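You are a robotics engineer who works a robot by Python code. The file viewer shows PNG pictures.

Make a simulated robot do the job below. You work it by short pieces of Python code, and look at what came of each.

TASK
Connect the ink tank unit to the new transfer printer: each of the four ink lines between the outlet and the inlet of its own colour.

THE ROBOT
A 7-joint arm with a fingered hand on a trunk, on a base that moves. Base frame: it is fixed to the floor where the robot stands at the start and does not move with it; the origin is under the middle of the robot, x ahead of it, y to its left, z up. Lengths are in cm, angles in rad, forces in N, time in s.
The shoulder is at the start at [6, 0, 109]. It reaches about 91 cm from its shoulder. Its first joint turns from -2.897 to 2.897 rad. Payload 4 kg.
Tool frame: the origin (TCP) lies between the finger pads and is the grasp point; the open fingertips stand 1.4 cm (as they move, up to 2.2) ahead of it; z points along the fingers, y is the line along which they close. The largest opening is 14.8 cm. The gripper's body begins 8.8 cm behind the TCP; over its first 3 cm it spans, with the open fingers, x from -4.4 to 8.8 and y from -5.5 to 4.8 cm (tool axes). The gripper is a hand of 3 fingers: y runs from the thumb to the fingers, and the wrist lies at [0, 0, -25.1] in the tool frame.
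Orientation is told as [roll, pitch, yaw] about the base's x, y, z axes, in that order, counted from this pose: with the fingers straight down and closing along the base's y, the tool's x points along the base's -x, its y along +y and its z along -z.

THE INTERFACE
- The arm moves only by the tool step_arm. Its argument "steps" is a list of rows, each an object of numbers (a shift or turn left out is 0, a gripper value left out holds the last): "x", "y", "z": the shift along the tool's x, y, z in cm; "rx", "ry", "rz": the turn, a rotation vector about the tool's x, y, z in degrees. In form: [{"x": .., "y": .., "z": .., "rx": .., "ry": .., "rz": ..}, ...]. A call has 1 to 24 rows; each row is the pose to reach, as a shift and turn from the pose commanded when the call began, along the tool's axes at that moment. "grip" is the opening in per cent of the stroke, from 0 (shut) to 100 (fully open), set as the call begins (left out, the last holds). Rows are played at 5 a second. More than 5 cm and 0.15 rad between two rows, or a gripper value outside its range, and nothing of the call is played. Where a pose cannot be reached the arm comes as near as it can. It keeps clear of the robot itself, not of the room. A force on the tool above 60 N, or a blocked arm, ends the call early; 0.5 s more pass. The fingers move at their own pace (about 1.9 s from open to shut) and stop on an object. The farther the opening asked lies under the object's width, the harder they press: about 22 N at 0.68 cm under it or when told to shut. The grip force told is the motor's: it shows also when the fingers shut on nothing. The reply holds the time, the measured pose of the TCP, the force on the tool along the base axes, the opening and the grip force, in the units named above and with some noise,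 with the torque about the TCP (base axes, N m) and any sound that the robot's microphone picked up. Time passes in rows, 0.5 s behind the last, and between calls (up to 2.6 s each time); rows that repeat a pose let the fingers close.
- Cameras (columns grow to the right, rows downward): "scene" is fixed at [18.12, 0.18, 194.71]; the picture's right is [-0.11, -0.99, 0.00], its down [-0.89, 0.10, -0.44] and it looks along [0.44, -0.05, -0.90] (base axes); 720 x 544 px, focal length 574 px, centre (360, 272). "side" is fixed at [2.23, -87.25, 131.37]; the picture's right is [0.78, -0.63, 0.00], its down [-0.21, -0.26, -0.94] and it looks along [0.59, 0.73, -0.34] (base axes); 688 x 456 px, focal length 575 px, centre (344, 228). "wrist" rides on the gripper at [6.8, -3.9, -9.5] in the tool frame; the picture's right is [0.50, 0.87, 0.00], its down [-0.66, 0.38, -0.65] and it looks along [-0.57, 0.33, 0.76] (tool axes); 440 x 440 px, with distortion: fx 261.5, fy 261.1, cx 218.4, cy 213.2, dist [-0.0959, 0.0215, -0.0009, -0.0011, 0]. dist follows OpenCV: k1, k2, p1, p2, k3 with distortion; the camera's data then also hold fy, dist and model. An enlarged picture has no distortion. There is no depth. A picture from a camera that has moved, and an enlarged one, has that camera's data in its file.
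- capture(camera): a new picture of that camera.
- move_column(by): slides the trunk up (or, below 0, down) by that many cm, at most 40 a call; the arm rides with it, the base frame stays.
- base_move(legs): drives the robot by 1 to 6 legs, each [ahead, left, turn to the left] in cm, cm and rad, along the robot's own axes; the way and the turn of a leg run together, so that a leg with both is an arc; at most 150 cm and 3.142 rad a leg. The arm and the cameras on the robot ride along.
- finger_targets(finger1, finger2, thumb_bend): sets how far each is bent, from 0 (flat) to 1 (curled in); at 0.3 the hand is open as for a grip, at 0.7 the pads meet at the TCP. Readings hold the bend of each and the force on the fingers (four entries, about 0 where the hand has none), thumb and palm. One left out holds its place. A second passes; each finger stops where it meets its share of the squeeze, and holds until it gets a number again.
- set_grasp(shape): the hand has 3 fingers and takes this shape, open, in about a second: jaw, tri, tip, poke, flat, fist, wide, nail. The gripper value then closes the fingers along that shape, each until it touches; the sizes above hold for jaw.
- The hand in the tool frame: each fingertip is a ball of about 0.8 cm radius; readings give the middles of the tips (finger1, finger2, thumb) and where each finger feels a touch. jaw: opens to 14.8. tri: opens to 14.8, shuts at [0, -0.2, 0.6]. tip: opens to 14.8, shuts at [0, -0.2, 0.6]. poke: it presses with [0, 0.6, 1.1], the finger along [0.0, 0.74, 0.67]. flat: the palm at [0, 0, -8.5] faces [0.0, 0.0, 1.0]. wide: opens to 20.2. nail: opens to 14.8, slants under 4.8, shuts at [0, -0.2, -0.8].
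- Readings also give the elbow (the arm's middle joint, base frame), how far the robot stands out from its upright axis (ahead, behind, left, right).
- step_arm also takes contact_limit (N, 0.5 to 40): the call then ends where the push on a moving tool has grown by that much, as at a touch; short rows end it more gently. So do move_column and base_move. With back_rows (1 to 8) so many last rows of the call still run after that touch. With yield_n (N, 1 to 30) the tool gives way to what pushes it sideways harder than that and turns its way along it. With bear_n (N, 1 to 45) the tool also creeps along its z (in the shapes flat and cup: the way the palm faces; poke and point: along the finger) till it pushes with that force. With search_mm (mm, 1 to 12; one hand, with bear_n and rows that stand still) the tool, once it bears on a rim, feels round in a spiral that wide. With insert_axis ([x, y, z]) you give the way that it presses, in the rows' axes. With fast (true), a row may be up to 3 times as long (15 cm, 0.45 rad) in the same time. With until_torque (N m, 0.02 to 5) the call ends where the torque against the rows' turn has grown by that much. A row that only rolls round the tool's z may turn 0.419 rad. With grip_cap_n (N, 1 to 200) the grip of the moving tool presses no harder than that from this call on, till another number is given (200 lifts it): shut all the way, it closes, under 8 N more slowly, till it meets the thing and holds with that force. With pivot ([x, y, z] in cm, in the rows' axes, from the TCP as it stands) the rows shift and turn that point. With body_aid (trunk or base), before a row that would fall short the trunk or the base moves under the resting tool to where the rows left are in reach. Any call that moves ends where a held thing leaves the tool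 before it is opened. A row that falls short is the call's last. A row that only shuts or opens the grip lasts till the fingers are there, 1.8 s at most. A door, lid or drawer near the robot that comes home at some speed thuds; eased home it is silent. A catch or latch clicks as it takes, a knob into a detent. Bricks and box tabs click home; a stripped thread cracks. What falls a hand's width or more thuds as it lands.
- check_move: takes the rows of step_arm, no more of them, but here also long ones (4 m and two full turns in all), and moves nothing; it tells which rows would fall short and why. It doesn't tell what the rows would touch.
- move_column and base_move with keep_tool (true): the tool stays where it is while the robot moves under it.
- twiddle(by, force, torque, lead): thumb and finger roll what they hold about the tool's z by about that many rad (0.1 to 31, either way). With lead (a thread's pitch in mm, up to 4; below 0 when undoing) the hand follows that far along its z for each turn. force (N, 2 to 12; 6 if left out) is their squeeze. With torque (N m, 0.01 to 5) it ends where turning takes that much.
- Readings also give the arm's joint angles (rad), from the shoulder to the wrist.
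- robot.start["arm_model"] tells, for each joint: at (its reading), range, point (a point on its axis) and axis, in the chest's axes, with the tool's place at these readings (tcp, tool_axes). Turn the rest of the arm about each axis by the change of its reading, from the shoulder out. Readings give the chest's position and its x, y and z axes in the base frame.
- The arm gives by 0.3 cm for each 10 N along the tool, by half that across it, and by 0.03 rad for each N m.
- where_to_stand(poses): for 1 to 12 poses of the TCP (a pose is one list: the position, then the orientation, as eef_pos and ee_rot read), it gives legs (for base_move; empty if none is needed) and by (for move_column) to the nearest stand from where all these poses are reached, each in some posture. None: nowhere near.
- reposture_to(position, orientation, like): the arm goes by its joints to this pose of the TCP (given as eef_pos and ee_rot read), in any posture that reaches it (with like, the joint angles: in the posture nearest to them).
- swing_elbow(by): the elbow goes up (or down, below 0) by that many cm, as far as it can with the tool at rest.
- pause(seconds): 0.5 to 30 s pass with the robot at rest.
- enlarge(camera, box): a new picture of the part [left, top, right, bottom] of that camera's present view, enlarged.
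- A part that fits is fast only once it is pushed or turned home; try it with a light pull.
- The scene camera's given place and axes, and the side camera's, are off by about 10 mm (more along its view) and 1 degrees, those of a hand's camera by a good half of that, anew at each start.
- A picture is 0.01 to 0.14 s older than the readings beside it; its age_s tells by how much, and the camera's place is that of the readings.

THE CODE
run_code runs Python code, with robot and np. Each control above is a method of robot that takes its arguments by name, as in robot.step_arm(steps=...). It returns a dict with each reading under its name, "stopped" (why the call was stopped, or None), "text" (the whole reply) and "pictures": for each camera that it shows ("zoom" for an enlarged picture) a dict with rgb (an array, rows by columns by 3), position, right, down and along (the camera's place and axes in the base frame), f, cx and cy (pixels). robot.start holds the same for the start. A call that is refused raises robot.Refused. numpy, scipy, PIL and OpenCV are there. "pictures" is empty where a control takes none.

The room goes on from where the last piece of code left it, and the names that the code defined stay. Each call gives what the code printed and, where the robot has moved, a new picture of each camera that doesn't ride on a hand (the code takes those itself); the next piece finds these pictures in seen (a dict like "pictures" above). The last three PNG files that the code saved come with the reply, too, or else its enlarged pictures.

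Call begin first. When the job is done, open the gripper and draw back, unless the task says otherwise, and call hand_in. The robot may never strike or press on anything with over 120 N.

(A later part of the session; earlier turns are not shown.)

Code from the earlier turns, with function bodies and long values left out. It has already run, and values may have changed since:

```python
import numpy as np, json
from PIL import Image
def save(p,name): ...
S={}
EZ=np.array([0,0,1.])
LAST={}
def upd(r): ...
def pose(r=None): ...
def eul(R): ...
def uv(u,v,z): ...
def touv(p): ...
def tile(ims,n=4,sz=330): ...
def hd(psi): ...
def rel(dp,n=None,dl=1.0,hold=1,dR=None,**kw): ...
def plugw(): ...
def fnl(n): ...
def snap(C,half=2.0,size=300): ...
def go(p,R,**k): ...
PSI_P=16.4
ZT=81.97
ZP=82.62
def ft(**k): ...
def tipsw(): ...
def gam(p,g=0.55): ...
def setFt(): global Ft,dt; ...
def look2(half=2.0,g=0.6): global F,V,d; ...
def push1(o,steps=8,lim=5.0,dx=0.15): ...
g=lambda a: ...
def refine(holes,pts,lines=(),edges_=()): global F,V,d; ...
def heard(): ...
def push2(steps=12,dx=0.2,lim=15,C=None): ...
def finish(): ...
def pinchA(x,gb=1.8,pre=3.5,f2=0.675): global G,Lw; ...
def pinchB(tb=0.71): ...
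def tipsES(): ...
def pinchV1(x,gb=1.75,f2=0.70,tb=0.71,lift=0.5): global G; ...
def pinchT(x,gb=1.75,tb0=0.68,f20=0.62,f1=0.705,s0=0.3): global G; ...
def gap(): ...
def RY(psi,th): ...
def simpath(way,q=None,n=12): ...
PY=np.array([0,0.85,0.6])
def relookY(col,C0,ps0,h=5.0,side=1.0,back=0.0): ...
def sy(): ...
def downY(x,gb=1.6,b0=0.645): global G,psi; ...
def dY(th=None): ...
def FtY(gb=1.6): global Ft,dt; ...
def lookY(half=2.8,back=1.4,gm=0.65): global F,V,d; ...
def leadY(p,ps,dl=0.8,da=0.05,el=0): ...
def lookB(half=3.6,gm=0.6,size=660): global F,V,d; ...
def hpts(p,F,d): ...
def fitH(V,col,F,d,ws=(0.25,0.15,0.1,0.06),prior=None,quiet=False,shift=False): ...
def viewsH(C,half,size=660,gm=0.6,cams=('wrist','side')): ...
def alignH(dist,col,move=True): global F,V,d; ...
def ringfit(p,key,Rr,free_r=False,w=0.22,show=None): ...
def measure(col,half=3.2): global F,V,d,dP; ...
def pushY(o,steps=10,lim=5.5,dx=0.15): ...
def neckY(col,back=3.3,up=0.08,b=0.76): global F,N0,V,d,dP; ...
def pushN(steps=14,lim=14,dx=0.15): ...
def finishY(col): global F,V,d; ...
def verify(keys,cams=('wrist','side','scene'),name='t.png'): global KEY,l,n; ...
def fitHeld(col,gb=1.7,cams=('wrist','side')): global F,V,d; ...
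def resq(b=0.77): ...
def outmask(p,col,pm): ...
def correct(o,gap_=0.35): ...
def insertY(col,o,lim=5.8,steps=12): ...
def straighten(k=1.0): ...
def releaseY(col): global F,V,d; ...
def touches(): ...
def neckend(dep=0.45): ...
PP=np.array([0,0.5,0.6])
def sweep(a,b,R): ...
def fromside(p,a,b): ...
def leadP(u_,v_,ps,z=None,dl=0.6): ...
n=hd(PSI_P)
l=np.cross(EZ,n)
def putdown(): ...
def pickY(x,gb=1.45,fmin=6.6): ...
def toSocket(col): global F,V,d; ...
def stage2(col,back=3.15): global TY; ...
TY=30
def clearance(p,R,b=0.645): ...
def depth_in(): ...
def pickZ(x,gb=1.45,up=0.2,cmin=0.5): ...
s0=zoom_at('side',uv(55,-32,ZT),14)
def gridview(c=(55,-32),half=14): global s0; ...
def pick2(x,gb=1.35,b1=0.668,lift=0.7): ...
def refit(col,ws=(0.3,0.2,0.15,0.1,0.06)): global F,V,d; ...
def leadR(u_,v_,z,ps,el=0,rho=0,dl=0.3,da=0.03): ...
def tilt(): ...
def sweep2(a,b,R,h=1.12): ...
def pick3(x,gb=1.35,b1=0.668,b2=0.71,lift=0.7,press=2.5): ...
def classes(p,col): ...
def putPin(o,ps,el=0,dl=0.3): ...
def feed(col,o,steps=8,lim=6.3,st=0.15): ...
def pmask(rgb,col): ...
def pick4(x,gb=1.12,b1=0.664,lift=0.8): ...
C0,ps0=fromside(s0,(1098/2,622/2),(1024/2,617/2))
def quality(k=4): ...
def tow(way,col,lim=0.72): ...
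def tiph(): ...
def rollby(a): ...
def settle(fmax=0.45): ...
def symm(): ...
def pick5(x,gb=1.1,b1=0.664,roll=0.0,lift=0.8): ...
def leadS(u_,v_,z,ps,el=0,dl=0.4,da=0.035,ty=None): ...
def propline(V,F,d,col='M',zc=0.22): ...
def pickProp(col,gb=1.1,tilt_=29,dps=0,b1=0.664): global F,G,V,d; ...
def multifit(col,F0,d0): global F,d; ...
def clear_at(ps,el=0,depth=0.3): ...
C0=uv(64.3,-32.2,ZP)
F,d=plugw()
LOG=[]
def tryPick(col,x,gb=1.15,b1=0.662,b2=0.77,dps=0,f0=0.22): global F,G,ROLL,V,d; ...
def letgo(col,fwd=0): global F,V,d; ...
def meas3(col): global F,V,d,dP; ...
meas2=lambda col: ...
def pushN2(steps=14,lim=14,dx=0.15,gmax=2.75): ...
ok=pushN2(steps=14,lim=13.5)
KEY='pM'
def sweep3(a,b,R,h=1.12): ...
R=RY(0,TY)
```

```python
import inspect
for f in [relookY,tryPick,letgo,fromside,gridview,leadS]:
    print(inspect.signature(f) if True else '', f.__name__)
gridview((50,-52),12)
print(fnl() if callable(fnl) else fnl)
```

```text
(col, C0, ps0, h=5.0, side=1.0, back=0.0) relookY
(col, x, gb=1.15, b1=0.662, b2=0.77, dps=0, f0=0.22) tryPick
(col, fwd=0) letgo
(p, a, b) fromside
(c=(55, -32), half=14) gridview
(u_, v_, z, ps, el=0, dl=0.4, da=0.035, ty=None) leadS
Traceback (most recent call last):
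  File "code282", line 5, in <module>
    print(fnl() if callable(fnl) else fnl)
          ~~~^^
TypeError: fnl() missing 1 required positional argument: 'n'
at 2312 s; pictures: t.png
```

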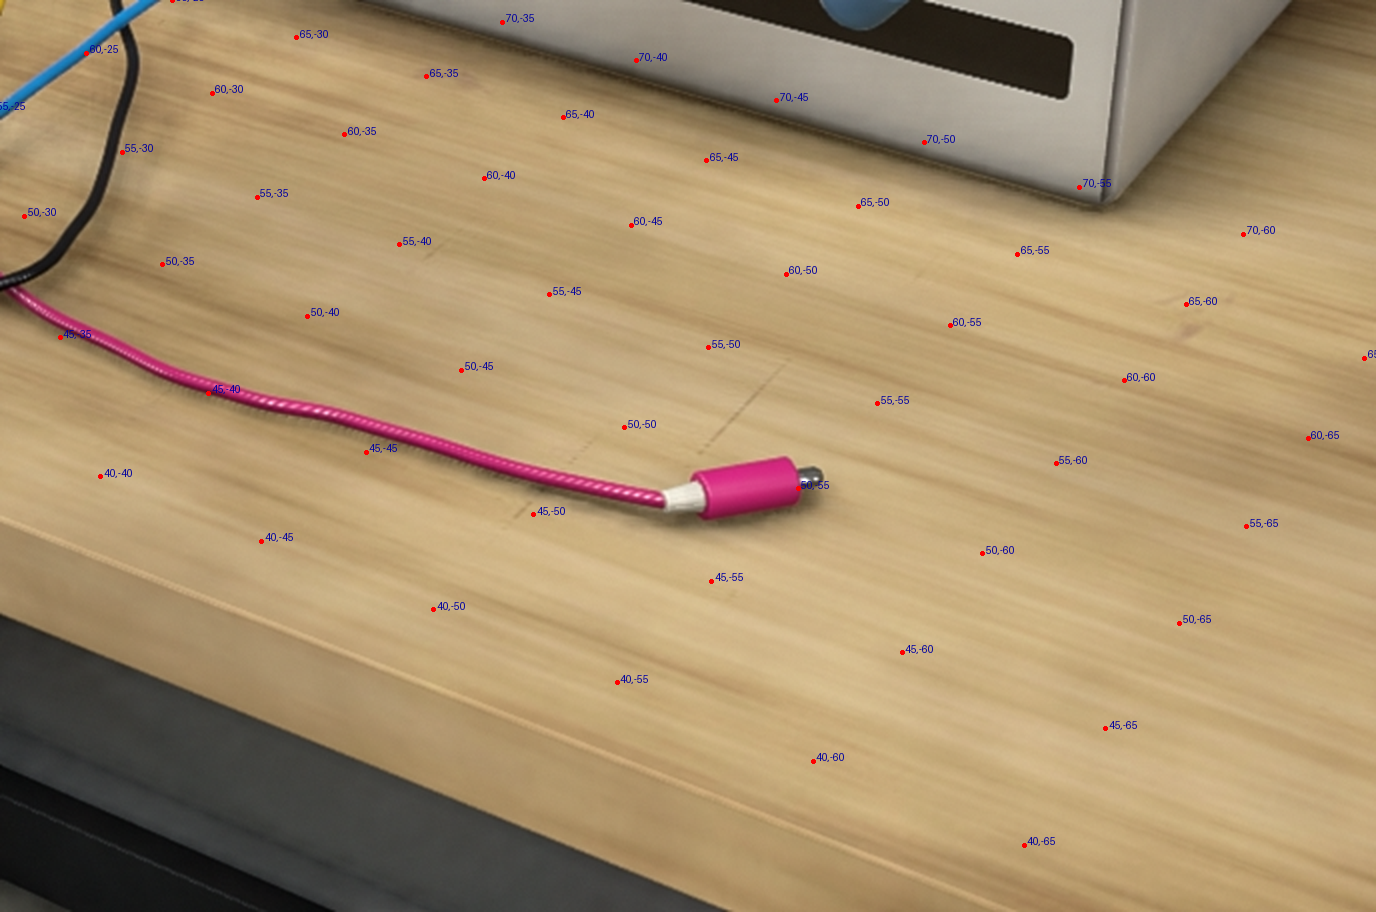

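```python
import linecache
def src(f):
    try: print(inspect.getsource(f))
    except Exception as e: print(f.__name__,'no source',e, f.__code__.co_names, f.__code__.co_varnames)
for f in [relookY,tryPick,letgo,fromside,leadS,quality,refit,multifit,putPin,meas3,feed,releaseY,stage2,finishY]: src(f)
C0,ps0=fromside(s0,(797/2,480/2),(702/2,495/2)); print(C0,ps0,uv(C0))
```

```text
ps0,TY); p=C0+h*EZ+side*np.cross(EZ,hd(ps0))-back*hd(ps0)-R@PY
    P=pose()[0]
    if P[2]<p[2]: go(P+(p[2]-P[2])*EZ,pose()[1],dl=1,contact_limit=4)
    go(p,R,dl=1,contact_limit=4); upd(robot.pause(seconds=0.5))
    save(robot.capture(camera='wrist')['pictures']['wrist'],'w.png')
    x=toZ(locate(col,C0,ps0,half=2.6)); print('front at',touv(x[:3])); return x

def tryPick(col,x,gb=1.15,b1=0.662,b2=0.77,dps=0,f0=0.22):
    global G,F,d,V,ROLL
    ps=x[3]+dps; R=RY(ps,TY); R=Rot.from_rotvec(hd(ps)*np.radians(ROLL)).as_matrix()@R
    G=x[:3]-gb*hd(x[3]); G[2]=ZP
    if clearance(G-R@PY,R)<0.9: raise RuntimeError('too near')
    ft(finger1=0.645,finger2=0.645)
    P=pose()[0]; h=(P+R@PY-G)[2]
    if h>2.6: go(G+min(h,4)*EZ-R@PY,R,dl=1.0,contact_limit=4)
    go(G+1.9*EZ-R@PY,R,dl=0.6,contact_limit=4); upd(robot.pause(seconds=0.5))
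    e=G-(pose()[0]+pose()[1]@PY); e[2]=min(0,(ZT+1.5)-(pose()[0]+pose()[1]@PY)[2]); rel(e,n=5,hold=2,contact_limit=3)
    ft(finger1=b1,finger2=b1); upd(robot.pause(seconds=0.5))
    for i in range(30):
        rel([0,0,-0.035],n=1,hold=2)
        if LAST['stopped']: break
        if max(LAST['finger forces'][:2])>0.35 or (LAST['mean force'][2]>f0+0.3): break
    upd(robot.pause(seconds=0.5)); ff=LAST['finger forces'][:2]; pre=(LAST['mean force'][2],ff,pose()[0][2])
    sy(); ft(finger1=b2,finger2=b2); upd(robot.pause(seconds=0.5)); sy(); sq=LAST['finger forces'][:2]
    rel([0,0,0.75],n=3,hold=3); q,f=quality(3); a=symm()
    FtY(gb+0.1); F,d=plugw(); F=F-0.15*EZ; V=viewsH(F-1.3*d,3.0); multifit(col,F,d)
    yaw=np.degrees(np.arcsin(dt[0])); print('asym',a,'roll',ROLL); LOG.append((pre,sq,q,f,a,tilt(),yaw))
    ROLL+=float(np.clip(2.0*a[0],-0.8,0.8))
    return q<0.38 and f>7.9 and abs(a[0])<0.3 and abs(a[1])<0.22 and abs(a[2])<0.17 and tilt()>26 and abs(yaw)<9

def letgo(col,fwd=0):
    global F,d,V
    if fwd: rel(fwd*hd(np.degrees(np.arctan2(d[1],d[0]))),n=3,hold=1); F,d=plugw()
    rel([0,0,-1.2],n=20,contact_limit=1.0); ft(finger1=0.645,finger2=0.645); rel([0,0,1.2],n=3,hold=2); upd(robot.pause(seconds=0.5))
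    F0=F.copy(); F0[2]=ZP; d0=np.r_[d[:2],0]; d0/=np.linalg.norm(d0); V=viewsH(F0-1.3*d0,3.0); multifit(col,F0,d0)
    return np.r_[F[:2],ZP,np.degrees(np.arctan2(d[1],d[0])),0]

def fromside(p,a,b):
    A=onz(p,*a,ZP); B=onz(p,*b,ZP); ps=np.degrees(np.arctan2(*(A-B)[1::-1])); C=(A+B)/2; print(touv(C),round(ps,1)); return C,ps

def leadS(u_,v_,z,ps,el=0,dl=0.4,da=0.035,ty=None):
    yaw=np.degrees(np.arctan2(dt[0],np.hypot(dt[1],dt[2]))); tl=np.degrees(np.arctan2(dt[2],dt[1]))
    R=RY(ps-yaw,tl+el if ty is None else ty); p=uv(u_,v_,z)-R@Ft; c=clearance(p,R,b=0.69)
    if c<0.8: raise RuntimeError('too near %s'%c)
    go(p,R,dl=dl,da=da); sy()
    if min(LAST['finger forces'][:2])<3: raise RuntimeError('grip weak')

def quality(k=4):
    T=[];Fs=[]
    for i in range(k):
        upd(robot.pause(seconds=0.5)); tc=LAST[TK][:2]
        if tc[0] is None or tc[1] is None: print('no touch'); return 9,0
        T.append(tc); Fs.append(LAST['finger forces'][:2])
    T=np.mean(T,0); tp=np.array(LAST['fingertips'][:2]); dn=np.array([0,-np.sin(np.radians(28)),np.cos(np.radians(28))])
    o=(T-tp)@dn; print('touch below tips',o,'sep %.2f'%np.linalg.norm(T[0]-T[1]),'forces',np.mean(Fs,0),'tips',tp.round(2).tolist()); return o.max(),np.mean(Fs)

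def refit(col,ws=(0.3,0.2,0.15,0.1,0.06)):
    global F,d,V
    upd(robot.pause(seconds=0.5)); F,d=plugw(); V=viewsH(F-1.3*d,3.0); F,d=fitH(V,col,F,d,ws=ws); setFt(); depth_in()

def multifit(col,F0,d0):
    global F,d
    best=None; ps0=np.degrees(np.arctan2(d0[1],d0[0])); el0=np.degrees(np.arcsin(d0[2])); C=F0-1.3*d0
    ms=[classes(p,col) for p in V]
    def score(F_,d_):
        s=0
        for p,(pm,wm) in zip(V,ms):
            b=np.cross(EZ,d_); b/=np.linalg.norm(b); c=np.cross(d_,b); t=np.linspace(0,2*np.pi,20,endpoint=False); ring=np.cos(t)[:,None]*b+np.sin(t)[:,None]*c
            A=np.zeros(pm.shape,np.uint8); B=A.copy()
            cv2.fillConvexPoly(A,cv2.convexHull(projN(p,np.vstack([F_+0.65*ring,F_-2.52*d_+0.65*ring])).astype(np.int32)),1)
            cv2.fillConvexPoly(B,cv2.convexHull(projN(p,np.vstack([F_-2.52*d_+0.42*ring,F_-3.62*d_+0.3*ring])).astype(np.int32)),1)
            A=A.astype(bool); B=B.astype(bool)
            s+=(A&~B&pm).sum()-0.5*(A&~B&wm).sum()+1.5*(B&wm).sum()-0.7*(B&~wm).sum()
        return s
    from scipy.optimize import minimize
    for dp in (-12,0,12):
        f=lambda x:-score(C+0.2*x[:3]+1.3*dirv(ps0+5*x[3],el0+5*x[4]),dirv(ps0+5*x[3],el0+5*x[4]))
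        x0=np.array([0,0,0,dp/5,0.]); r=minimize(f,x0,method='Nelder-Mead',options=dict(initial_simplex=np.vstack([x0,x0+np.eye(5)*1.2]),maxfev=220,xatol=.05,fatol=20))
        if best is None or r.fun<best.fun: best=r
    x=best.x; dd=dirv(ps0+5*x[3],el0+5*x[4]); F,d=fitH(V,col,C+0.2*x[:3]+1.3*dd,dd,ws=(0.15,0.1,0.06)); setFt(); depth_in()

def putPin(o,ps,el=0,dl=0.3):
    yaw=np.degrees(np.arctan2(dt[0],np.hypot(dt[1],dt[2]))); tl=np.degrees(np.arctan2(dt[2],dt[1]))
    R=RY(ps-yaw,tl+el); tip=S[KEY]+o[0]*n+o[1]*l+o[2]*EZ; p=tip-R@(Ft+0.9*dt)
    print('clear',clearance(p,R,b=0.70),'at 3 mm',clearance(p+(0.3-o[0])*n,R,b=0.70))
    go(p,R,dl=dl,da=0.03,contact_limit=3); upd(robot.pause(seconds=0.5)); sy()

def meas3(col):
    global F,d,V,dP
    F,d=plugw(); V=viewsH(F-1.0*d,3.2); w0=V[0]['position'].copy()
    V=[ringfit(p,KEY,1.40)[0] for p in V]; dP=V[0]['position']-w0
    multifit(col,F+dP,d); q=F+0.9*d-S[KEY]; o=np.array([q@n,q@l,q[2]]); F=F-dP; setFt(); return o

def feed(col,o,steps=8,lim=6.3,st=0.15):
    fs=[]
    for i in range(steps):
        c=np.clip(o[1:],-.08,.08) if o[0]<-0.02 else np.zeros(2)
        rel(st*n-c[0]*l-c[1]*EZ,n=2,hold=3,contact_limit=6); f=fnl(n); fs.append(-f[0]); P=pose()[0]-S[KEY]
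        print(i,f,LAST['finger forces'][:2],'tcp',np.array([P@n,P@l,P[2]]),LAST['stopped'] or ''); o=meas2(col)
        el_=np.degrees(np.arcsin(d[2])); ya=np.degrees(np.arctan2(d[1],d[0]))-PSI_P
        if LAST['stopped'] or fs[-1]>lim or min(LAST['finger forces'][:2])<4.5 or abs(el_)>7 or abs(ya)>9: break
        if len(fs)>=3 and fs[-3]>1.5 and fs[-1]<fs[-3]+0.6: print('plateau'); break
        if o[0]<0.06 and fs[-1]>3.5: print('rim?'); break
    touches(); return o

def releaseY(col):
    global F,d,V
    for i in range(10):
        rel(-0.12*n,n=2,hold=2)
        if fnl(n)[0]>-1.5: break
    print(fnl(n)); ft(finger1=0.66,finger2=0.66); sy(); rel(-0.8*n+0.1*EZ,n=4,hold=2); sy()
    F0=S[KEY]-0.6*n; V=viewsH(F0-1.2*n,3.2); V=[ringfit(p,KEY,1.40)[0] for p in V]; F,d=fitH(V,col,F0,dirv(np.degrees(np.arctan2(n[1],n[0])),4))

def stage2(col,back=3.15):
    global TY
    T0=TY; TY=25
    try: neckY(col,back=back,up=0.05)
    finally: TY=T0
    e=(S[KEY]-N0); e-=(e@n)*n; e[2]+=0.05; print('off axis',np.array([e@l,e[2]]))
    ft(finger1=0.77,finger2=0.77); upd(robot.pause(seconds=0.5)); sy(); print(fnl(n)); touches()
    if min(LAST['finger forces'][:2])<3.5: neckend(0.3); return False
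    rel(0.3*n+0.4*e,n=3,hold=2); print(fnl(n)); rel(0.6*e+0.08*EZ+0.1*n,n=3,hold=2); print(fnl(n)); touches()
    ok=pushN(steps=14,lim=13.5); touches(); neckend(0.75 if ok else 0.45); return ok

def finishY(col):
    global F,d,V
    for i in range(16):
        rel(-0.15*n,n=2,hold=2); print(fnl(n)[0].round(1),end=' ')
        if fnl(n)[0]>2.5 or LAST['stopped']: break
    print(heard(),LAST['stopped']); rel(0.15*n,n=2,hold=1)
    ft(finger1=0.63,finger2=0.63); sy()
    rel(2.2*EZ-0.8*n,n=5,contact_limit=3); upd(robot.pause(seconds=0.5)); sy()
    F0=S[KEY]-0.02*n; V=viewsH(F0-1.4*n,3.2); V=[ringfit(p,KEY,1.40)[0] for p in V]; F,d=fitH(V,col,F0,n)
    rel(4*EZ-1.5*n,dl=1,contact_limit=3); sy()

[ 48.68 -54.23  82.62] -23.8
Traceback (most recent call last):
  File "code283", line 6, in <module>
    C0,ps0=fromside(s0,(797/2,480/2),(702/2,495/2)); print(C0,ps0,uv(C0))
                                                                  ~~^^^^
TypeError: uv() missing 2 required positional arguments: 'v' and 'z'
at 2312 s; pictures: none, as the robot has not moved
```

```python
C0=C0+0.7*hd(PSI_P); ft(finger1=0.645,finger2=0.645)
x=relookY('M',C0,ps0,h=5,side=1.3,back=0.3); print(x, LAST['elbow'] if 'elbow' in LAST else LAST.keys())
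```

```text
plug M [ 63.79 -38.84  82.67 -21.94   0.  ] iou 0.83 sd [0.02 0.03 0.03 0.25 0.  ]
front at [ 50.82 -54.8   82.62]
[ 63.82 -38.89  82.62 -21.94   0.  ] [31.98, -24.95, 135.52]
at 2319 s; pictures: scene, side, w.png, loc.png
```

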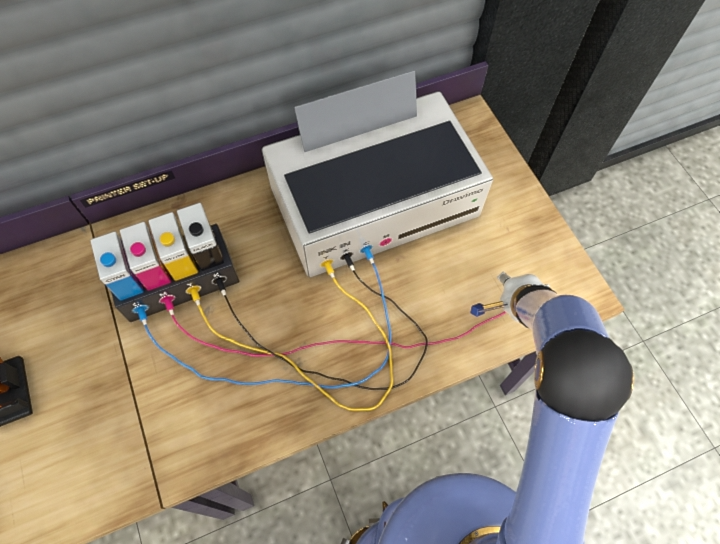

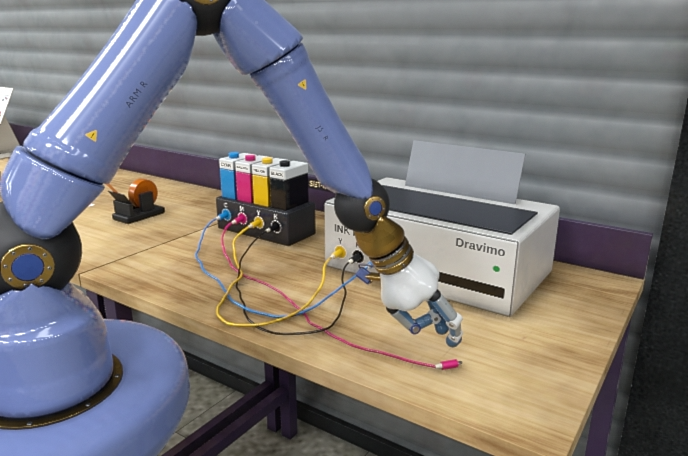

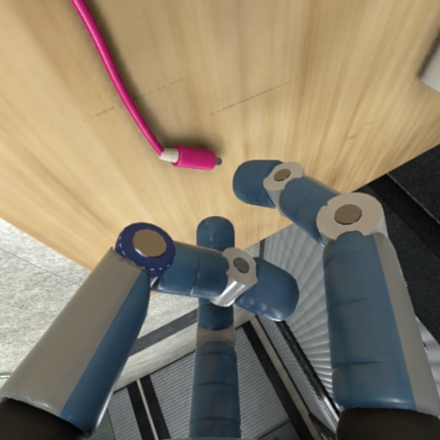

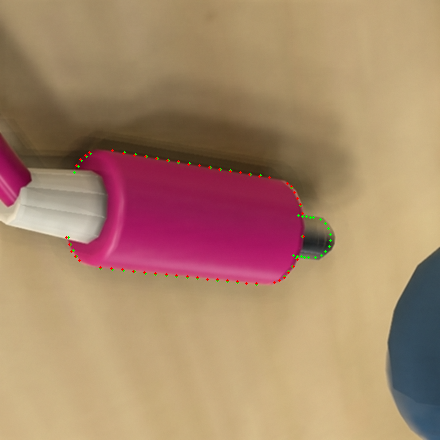

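```python
good=tryPick('M',x,gb=1.15); print(good)
```

```text
pos [ 61.62 -37.91  83.22] F [-0.23, 0.27, 0.07] b [0.65, 0.66, 1.0] ff [0.2, 0.1, 0.0] tips [[1.4, 0.78, 0.56], [-1.32, 0.82, 0.57]] touch [None, None] gap 2.72 h [1.14, 1.18]  
pos [ 61.66 -37.99  83.31] F [0.0, -0.15, 2.57] b [0.68, 0.69, 1.0] ff [7.7, 8.2, 0.0] tips [[1.06, 0.44, 0.53], [-1.08, 0.24, 0.47]] touch [[0.69, 0.25, 0.7], [-0.56, 0.2, 0.7]] gap 2.15 h [1.09, 1.06]  
touch below tips [0.25 0.23] sep 1.16 forces [5.97 6.  ] tips [[1.06, 0.44, 0.53], [-1.08, 0.24, 0.47]]
fitH [ 63.23 -38.61  83.09 -22.33  -2.8 ] sd [0.01 0.01 0.01 0.39 0.32] n [44, 29] pin tip (ahead,left,up) [-19.6  -22.36  -3.41]
pinch 1.20 behind the front, axis 0.40 under the tips tilt 32.6 yaw -0.7
asym [-0.02  0.2   0.06] roll -0.2999999999999998
False
at 2339 s; pictures: scene, side, loc.png
```

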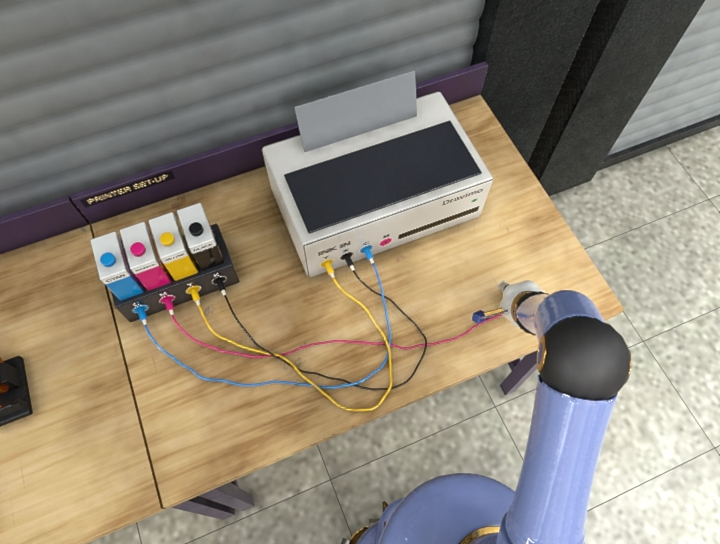

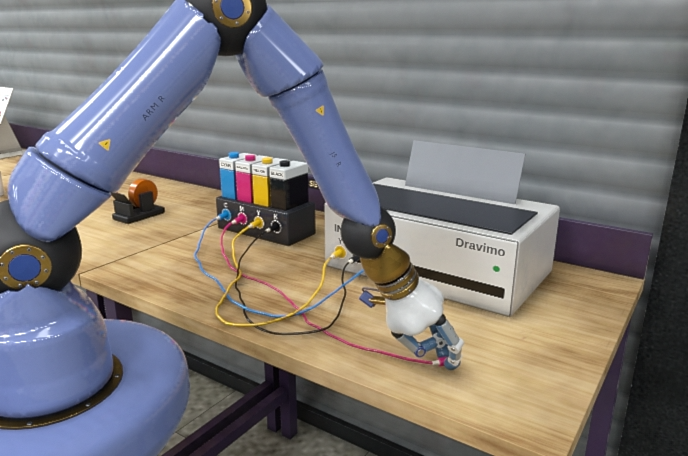

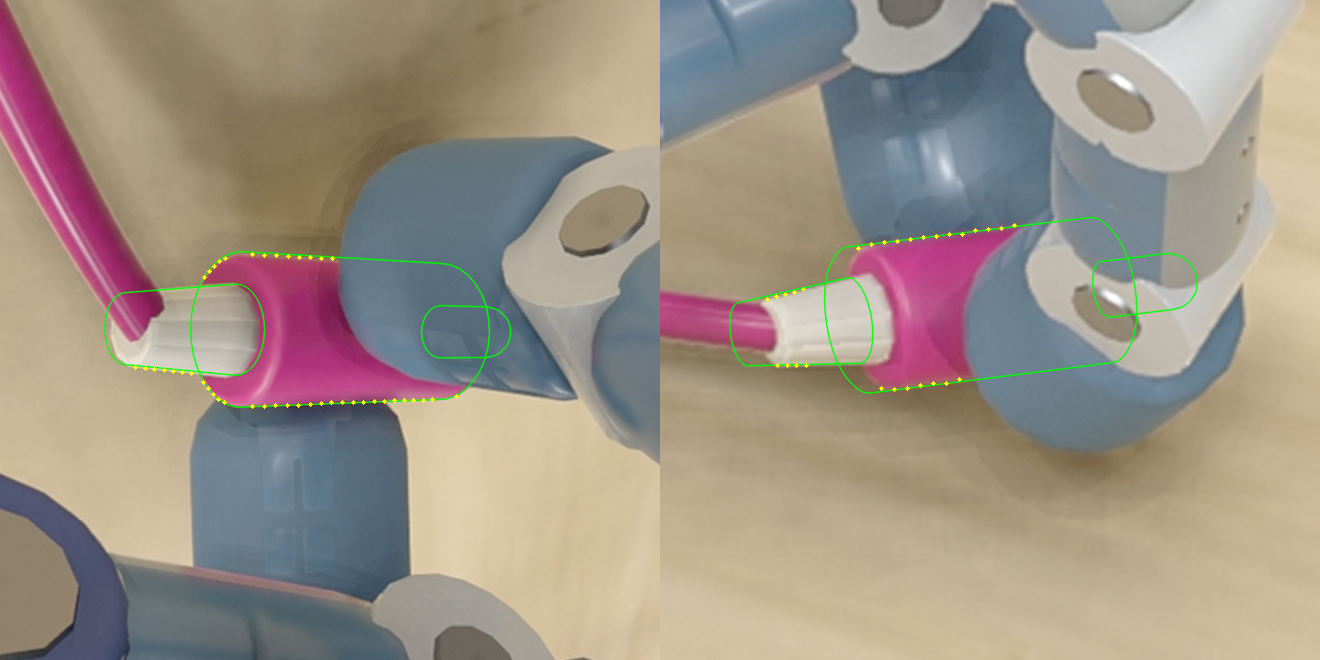

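```python
leadS(56,-52,ZP+0.8,-10,el=0); quality(1); refit('M')
leadS(61,-46,ZP+0.8,10,el=0); quality(1); refit('M')
```

```text
pos [ 66.34 -34.61  84.26] F [0.9, 0.0, 0.4] b [0.68, 0.69, 1.0] ff [5.9, 5.9, 0.0] tips [[1.06, 0.44, 0.53], [-1.08, 0.24, 0.47]] touch [[0.64, 0.21, 0.66], [-0.55, 0.23, 0.78]] gap 2.15 h [2.08, 2.02]  
touch below tips [0.29 0.22] sep 1.31 forces [5.7 5.9] tips [[1.06, 0.44, 0.53], [-1.08, 0.24, 0.47]]
fitH [ 68.2  -34.89  83.48  -9.77   0.42] sd [0.01 0.01 0.01 0.22 0.18] n [44, 44] pin tip (ahead,left,up) [-13.68 -20.03  -2.97]
pinch 1.32 behind the front, axis 0.51 under the tips tilt 32.1 yaw -0.1
pos [ 69.35 -27.9   84.22] F [-0.7, -0.4, -0.2] b [0.68, 0.69, 1.0] ff [5.7, 5.8, 0.0] tips [[1.06, 0.44, 0.53], [-1.08, 0.24, 0.47]] touch [[0.58, 0.15, 0.71], [-0.57, 0.09, 0.76]] gap 2.15 h [2.03, 1.99]  
touch below tips [0.21 0.26] sep 1.20 forces [5.7 5.7] tips [[1.06, 0.44, 0.53], [-1.08, 0.24, 0.47]]
fitH [ 71.3  -27.65  83.36   9.05   0.19] sd [0.01 0.01 0.01 0.16 0.15] n [49, 52] pin tip (ahead,left,up) [ -8.57 -13.68  -3.09]
pinch 1.40 behind the front, axis 0.63 under the tips tilt 31.9 yaw -1.1
at 2349 s; pictures: scene, side, loc.png
```

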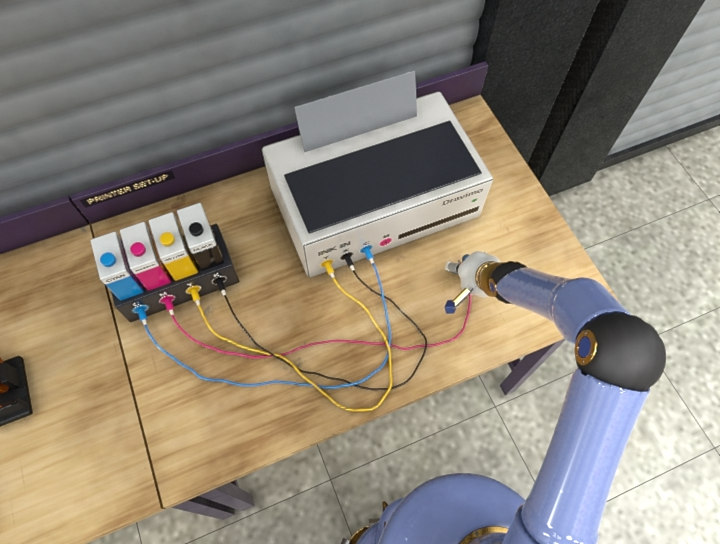

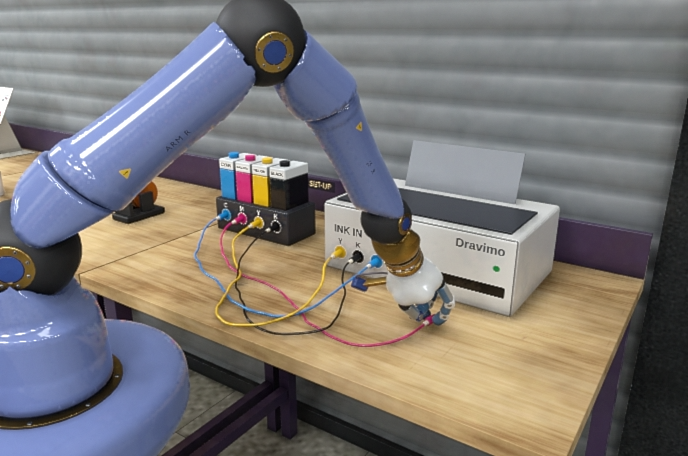

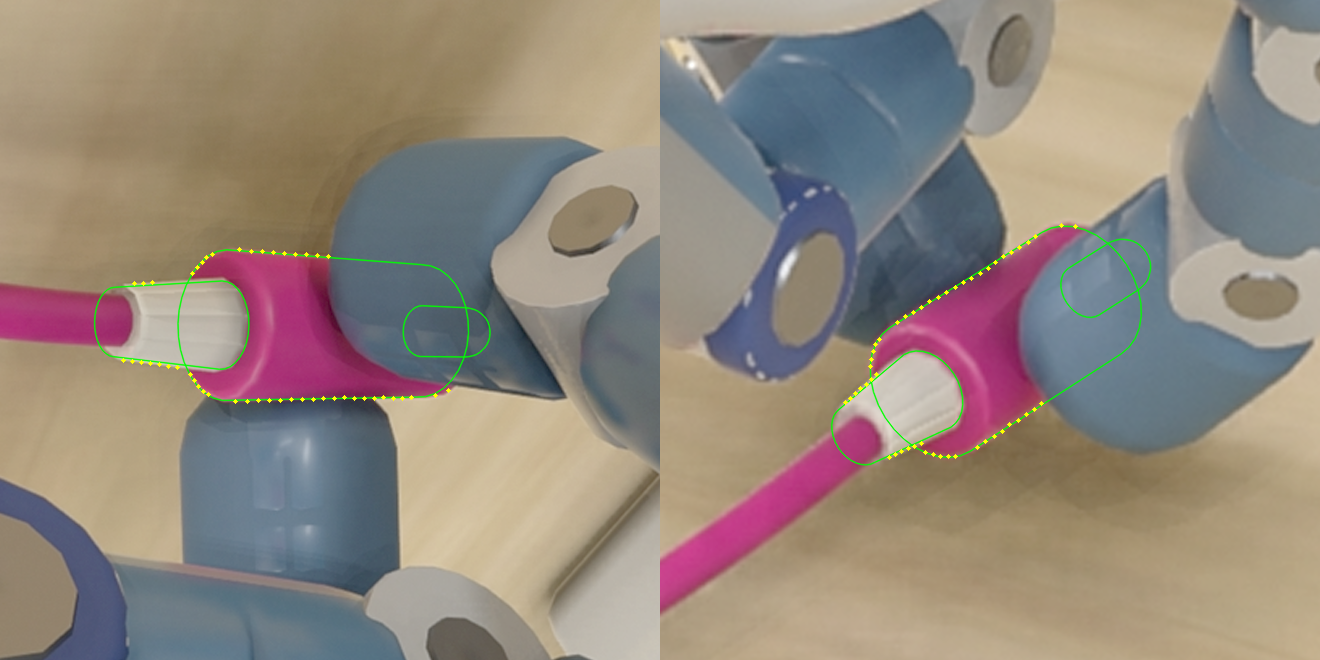

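```python
leadS(64.2,-39.5,ZP+0.8,24,el=0); quality(1); refit('M')
leadS(65.5,-35.2,ZP+0.8,24,el=0); quality(2); refit('M'); print(symm())
```

```text
pos [ 70.8  -21.2   84.33] F [-0.4, 0.2, -0.1] b [0.68, 0.69, 1.0] ff [5.5, 5.4, 0.0] tips [[1.06, 0.44, 0.53], [-1.08, 0.24, 0.47]] touch [[0.62, 0.26, 0.73], [-0.63, 0.03, 0.73]] gap 2.15 h [2.15, 2.09]  
touch below tips [0.27 0.3 ] sep 1.19 forces [5.5 5.5] tips [[1.06, 0.44, 0.53], [-1.08, 0.24, 0.47]]
fitH [ 72.59 -20.43  83.44  24.54   0.21] sd [0.01 0.01 0.01 0.18 0.19] n [46, 42] pin tip (ahead,left,up) [-5.3  -6.87 -3.01]
pinch 1.38 behind the front, axis 0.62 under the tips tilt 31.9 yaw -0.7
pos [ 70.75 -16.88  84.18] F [0.2, -0.7, -0.1] b [0.69, 0.69, 1.0] ff [5.1, 5.0, 0.0] tips [[1.06, 0.44, 0.53], [-1.08, 0.24, 0.47]] touch [[0.58, 0.17, 0.74], [-0.59, 0.06, 0.82]] gap 2.15 h [2.0, 1.94]  
Traceback (most recent call last):
  File "code287", line 2, in <module>
    leadS(65.5,-35.2,ZP+0.8,24,el=0); quality(2); refit('M'); print(symm())
                                      ~~~~~~~^^^
  File "code247", line 4, in quality
    upd(robot.pause(seconds=0.5)); tc=LAST[TK][:2]
                                      ~~~~^^^^
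KeyError: 'touch'
at 2357 s; pictures: scene, side, loc.png
```

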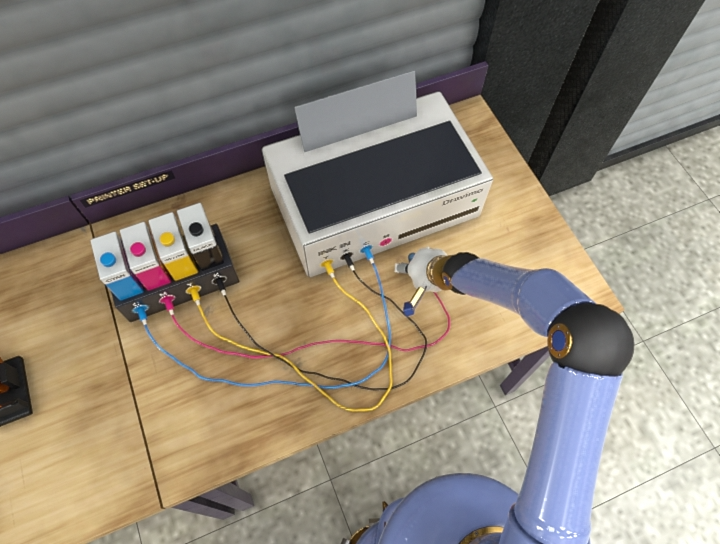

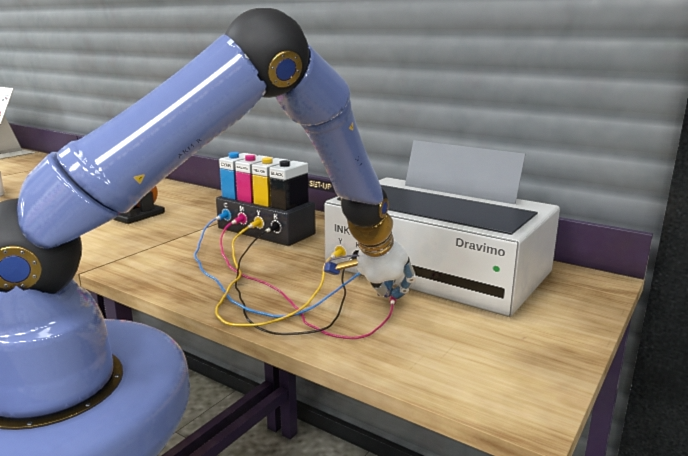

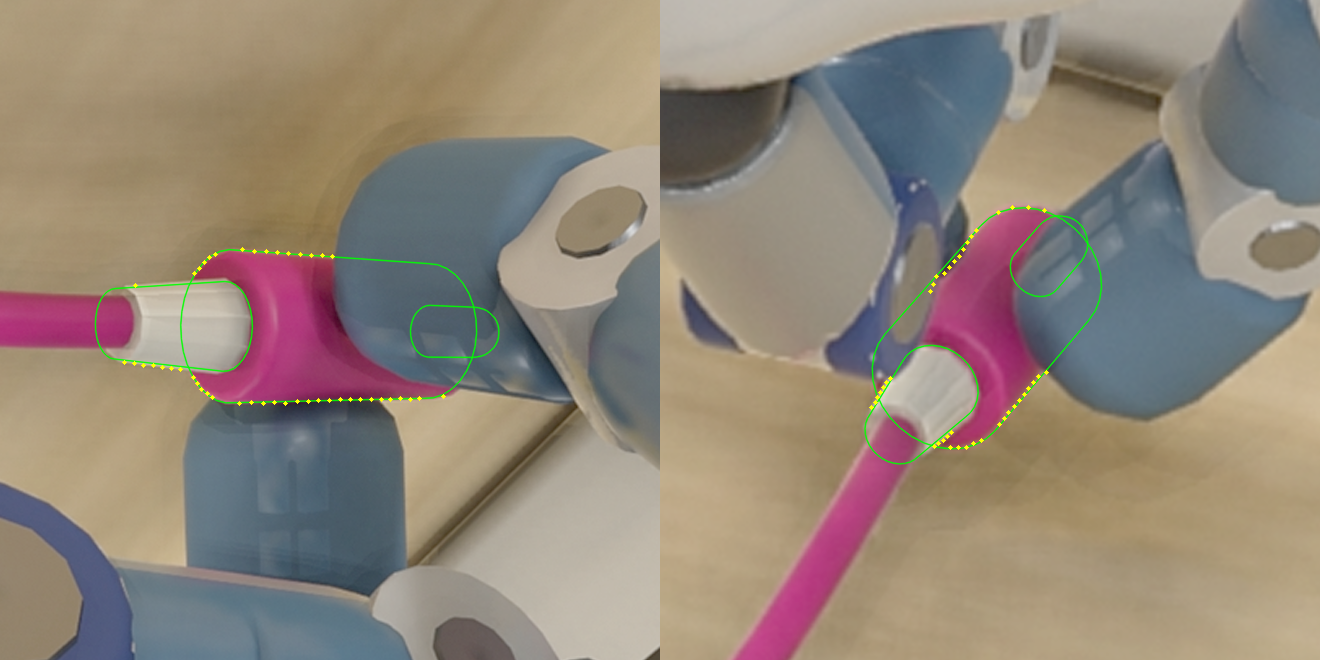

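```python
print(LAST['text'][:600])
Fg,dg=plugw(); print(touv(Fg))
ft(finger1=0.645,finger2=0.645); rel([0,0,1.5],n=3,hold=2); upd(robot.pause(seconds=0.5))
save(robot.capture(camera='wrist')['pictures']['wrist'],'w.png')
F0=Fg.copy(); F0[2]=ZP; d0=np.r_[dg[:2],0]; d0/=np.linalg.norm(d0); V=viewsH(F0-1.3*d0,3.0); multifit('M',F0,d0)
```

```text
time_s: 2356.6
eef_pos: [70.75, -16.93, 84.2]
ee_rot: [0.561, 0.002, -1.14]
ft_force: [-0.1, -0.2, -0.6]
mean force: [-0.27, 0.11, -0.01]
torque: [-0.03, 0.01, 0.02]
opening: 3.65
gripper_force: 0.0
shape: fingers
bend: [0.71, 0.72, 1.0]
finger forces: [0.0, 0.0, 0.0, 0.0, 0.0, 0.0]
fingertips: [[0.59, 0.31, 0.3], [-0.57, 0.17, 0.36], [-0.01, 2.66, -4.22]]
joint angles: [0.367, 0.843, 0.464, 1.763, -0.489, 0.113, -0.089]
elbow: [37.28, -30.02, 128.82]
trunk travel left (down, up): [-52.4, 6.6]
robot x, y, heading: [5.3, -21.41, -0.002]
stands out: [68.5, 33.0, 32.4, 32.5]
chest position: [5.21
[ 65.38 -35.3   83.34]
fitH [ 73.37 -16.63  82.6   38.2    0.17] sd [0.01 0.   0.01 0.11 0.15] n [67, 71] pin tip (ahead,left,up) [-3.53 -3.24 -3.86]
pinch 1.20 behind the front, axis 3.17 under the tips tilt 32.0 yaw 13.5
at 2360 s; pictures: scene, side, w.png, loc.png
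```

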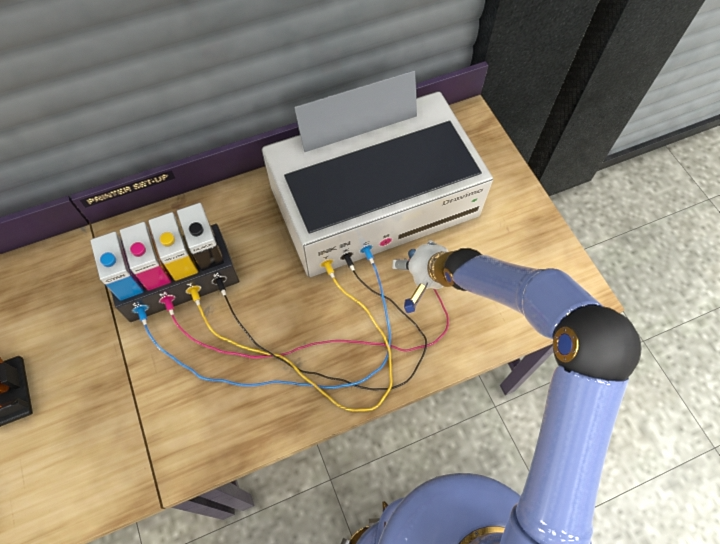

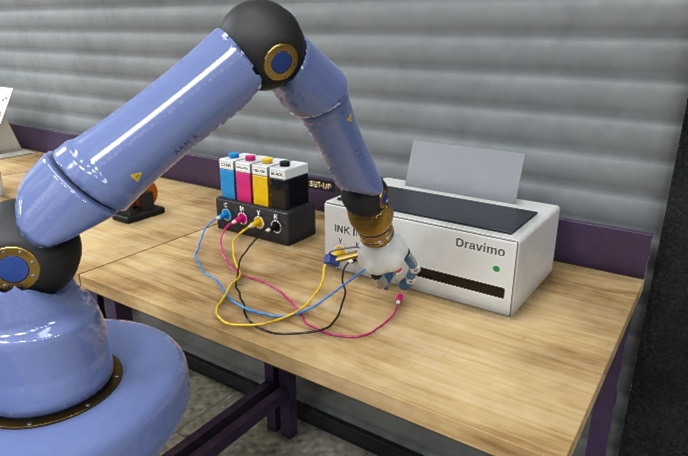

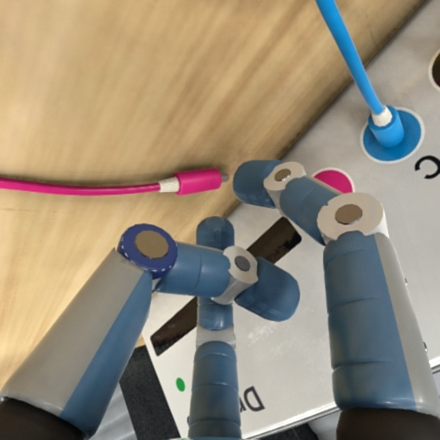

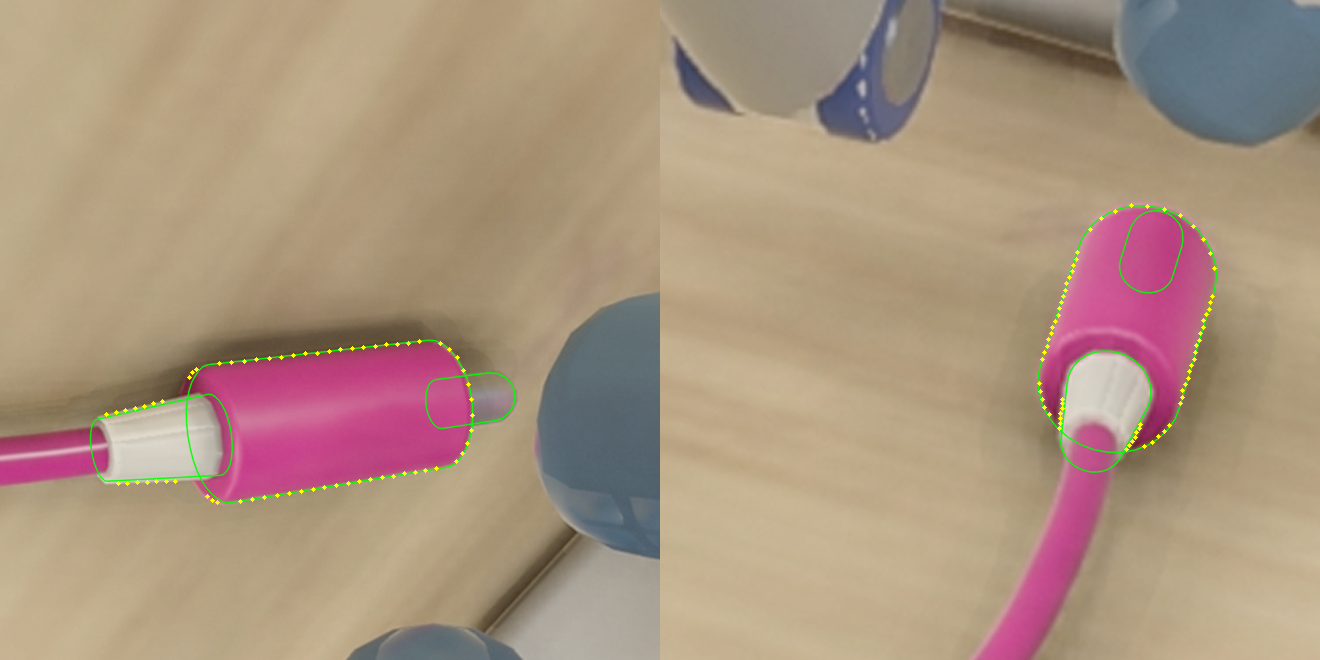

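```python
x=np.r_[F[:2],ZP,np.degrees(np.arctan2(d[1],d[0])),0]; print(x,touv(x[:3]))
R=RY(x[3],TY); G=x[:3]-1.15*hd(x[3]); print(clearance(G-R@PY,R))
good=tryPick('M',x,gb=1.15); print(good)
```

```text
[ 73.37 -16.63  82.62  38.2    0.  ] [ 66.07 -35.98  82.62]
3.0
pos [ 71.61 -18.1   83.24] F [0.02, 0.25, 0.52] b [0.66, 0.66, 1.0] ff [1.3, 0.0, 0.1] tips [[1.33, 0.72, 0.63], [-1.5, 0.81, 0.62]] touch [[1.36, 0.3, 1.36], None] gap 2.83 h [1.07, 1.16]  
pos [ 71.66 -18.03  83.31] F [0.68, 0.49, 2.67] b [0.68, 0.7, 1.0] ff [7.1, 8.1, 0.0] tips [[1.19, 0.5, 0.53], [-1.04, 0.25, 0.42]] touch [[0.71, 0.24, 0.64], [-0.49, 0.18, 0.72]] gap 2.25 h [1.12, 1.11]  
touch below tips [0.31 0.25] sep 1.15 forces [5.97 5.83] tips [[1.2, 0.41, 0.36], [-1.02, 0.23, 0.46]]
fitH [ 73.   -16.79  83.06  37.7   -0.64] sd [0.01 0.01 0.01 0.21 0.23] n [49, 38] pin tip (ahead,left,up) [-3.93 -3.3  -3.4 ]
pinch 1.36 behind the front, axis 0.61 under the tips tilt 30.7 yaw -0.6
asym [ 0.18  0.18 -0.1 ] roll -0.33999999999999986
False
at 2381 s; pictures: scene, side, loc.png
```

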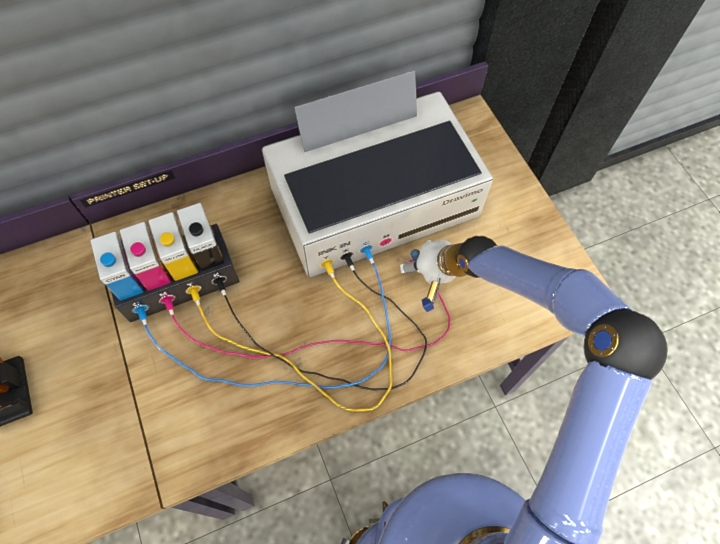

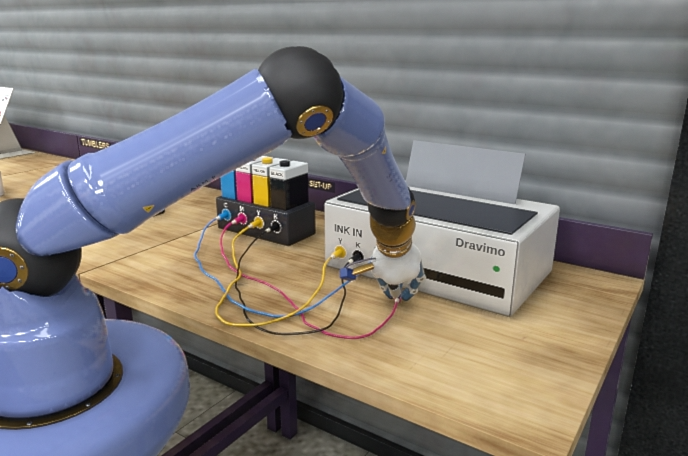

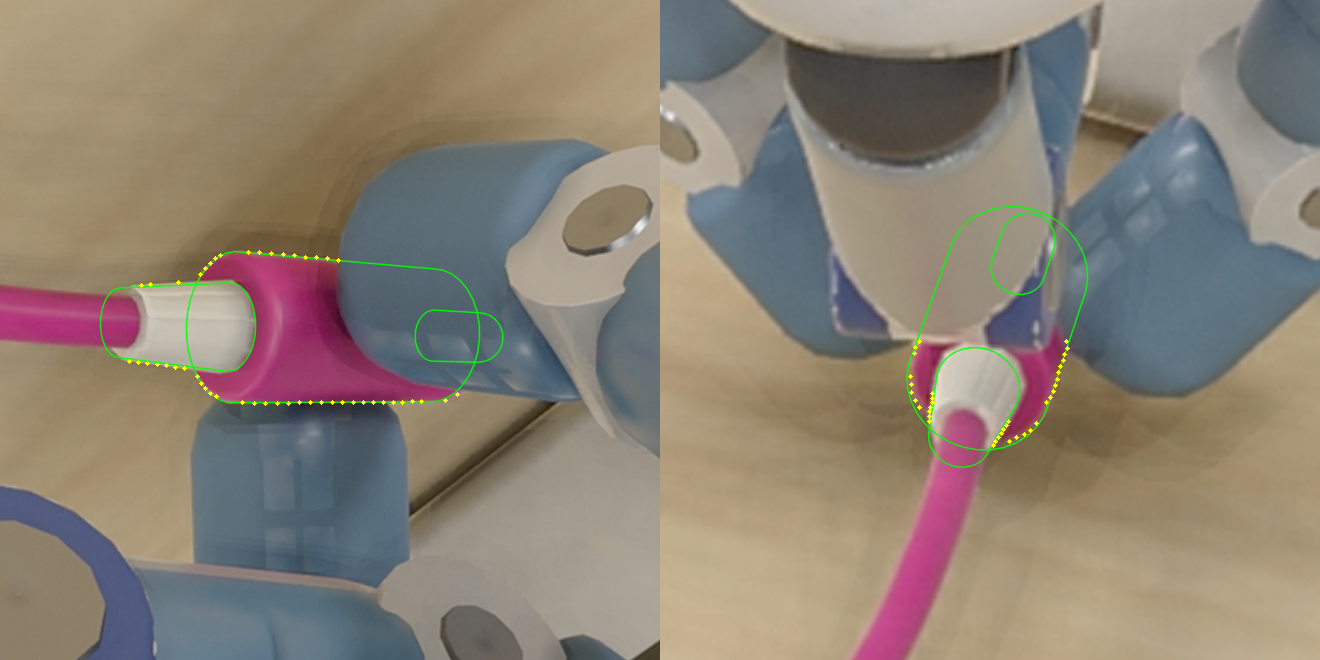

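```python
leadS(65.3,-33.6,ZP+0.35,20,el=0); quality(1); F,d=plugw()
x=letgo('M'); print(x,touv(x[:3]))
good=tryPick('M',x,gb=1.15); print(good)
for L in LOG[-12:]: print(np.round(L[0][0],2),L[0][1],round(L[0][2],2),L[1],round(L[2],2),round(L[3],1),np.round(L[4],2),round(L[5],1),round(L[6],1))
```

```text
STOPPED stopped in row 5: the held thing left the tool; the commanded pose is now the measured one
Traceback (most recent call last):
  File "code290", line 1, in <module>
    leadS(65.3,-33.6,ZP+0.35,20,el=0); quality(1); F,d=plugw()
    ~~~~~^^^^^^^^^^^^^^^^^^^^^^^^^^^^
  File "code253", line 5, in leadS
    go(p,R,dl=dl,da=da); sy()
    ~~^^^^^^^^^^^^^^^^^
  File "code52", line 7, in go
    if r['stopped']: raise RuntimeError(r['stopped'])
                     ^^^^^^^^^^^^^^^^^^^^^^^^^^^^^^^^
RuntimeError: stopped in row 5: the held thing left the tool; the commanded pose is now the measured one
at 2382 s; pictures: scene, side
```

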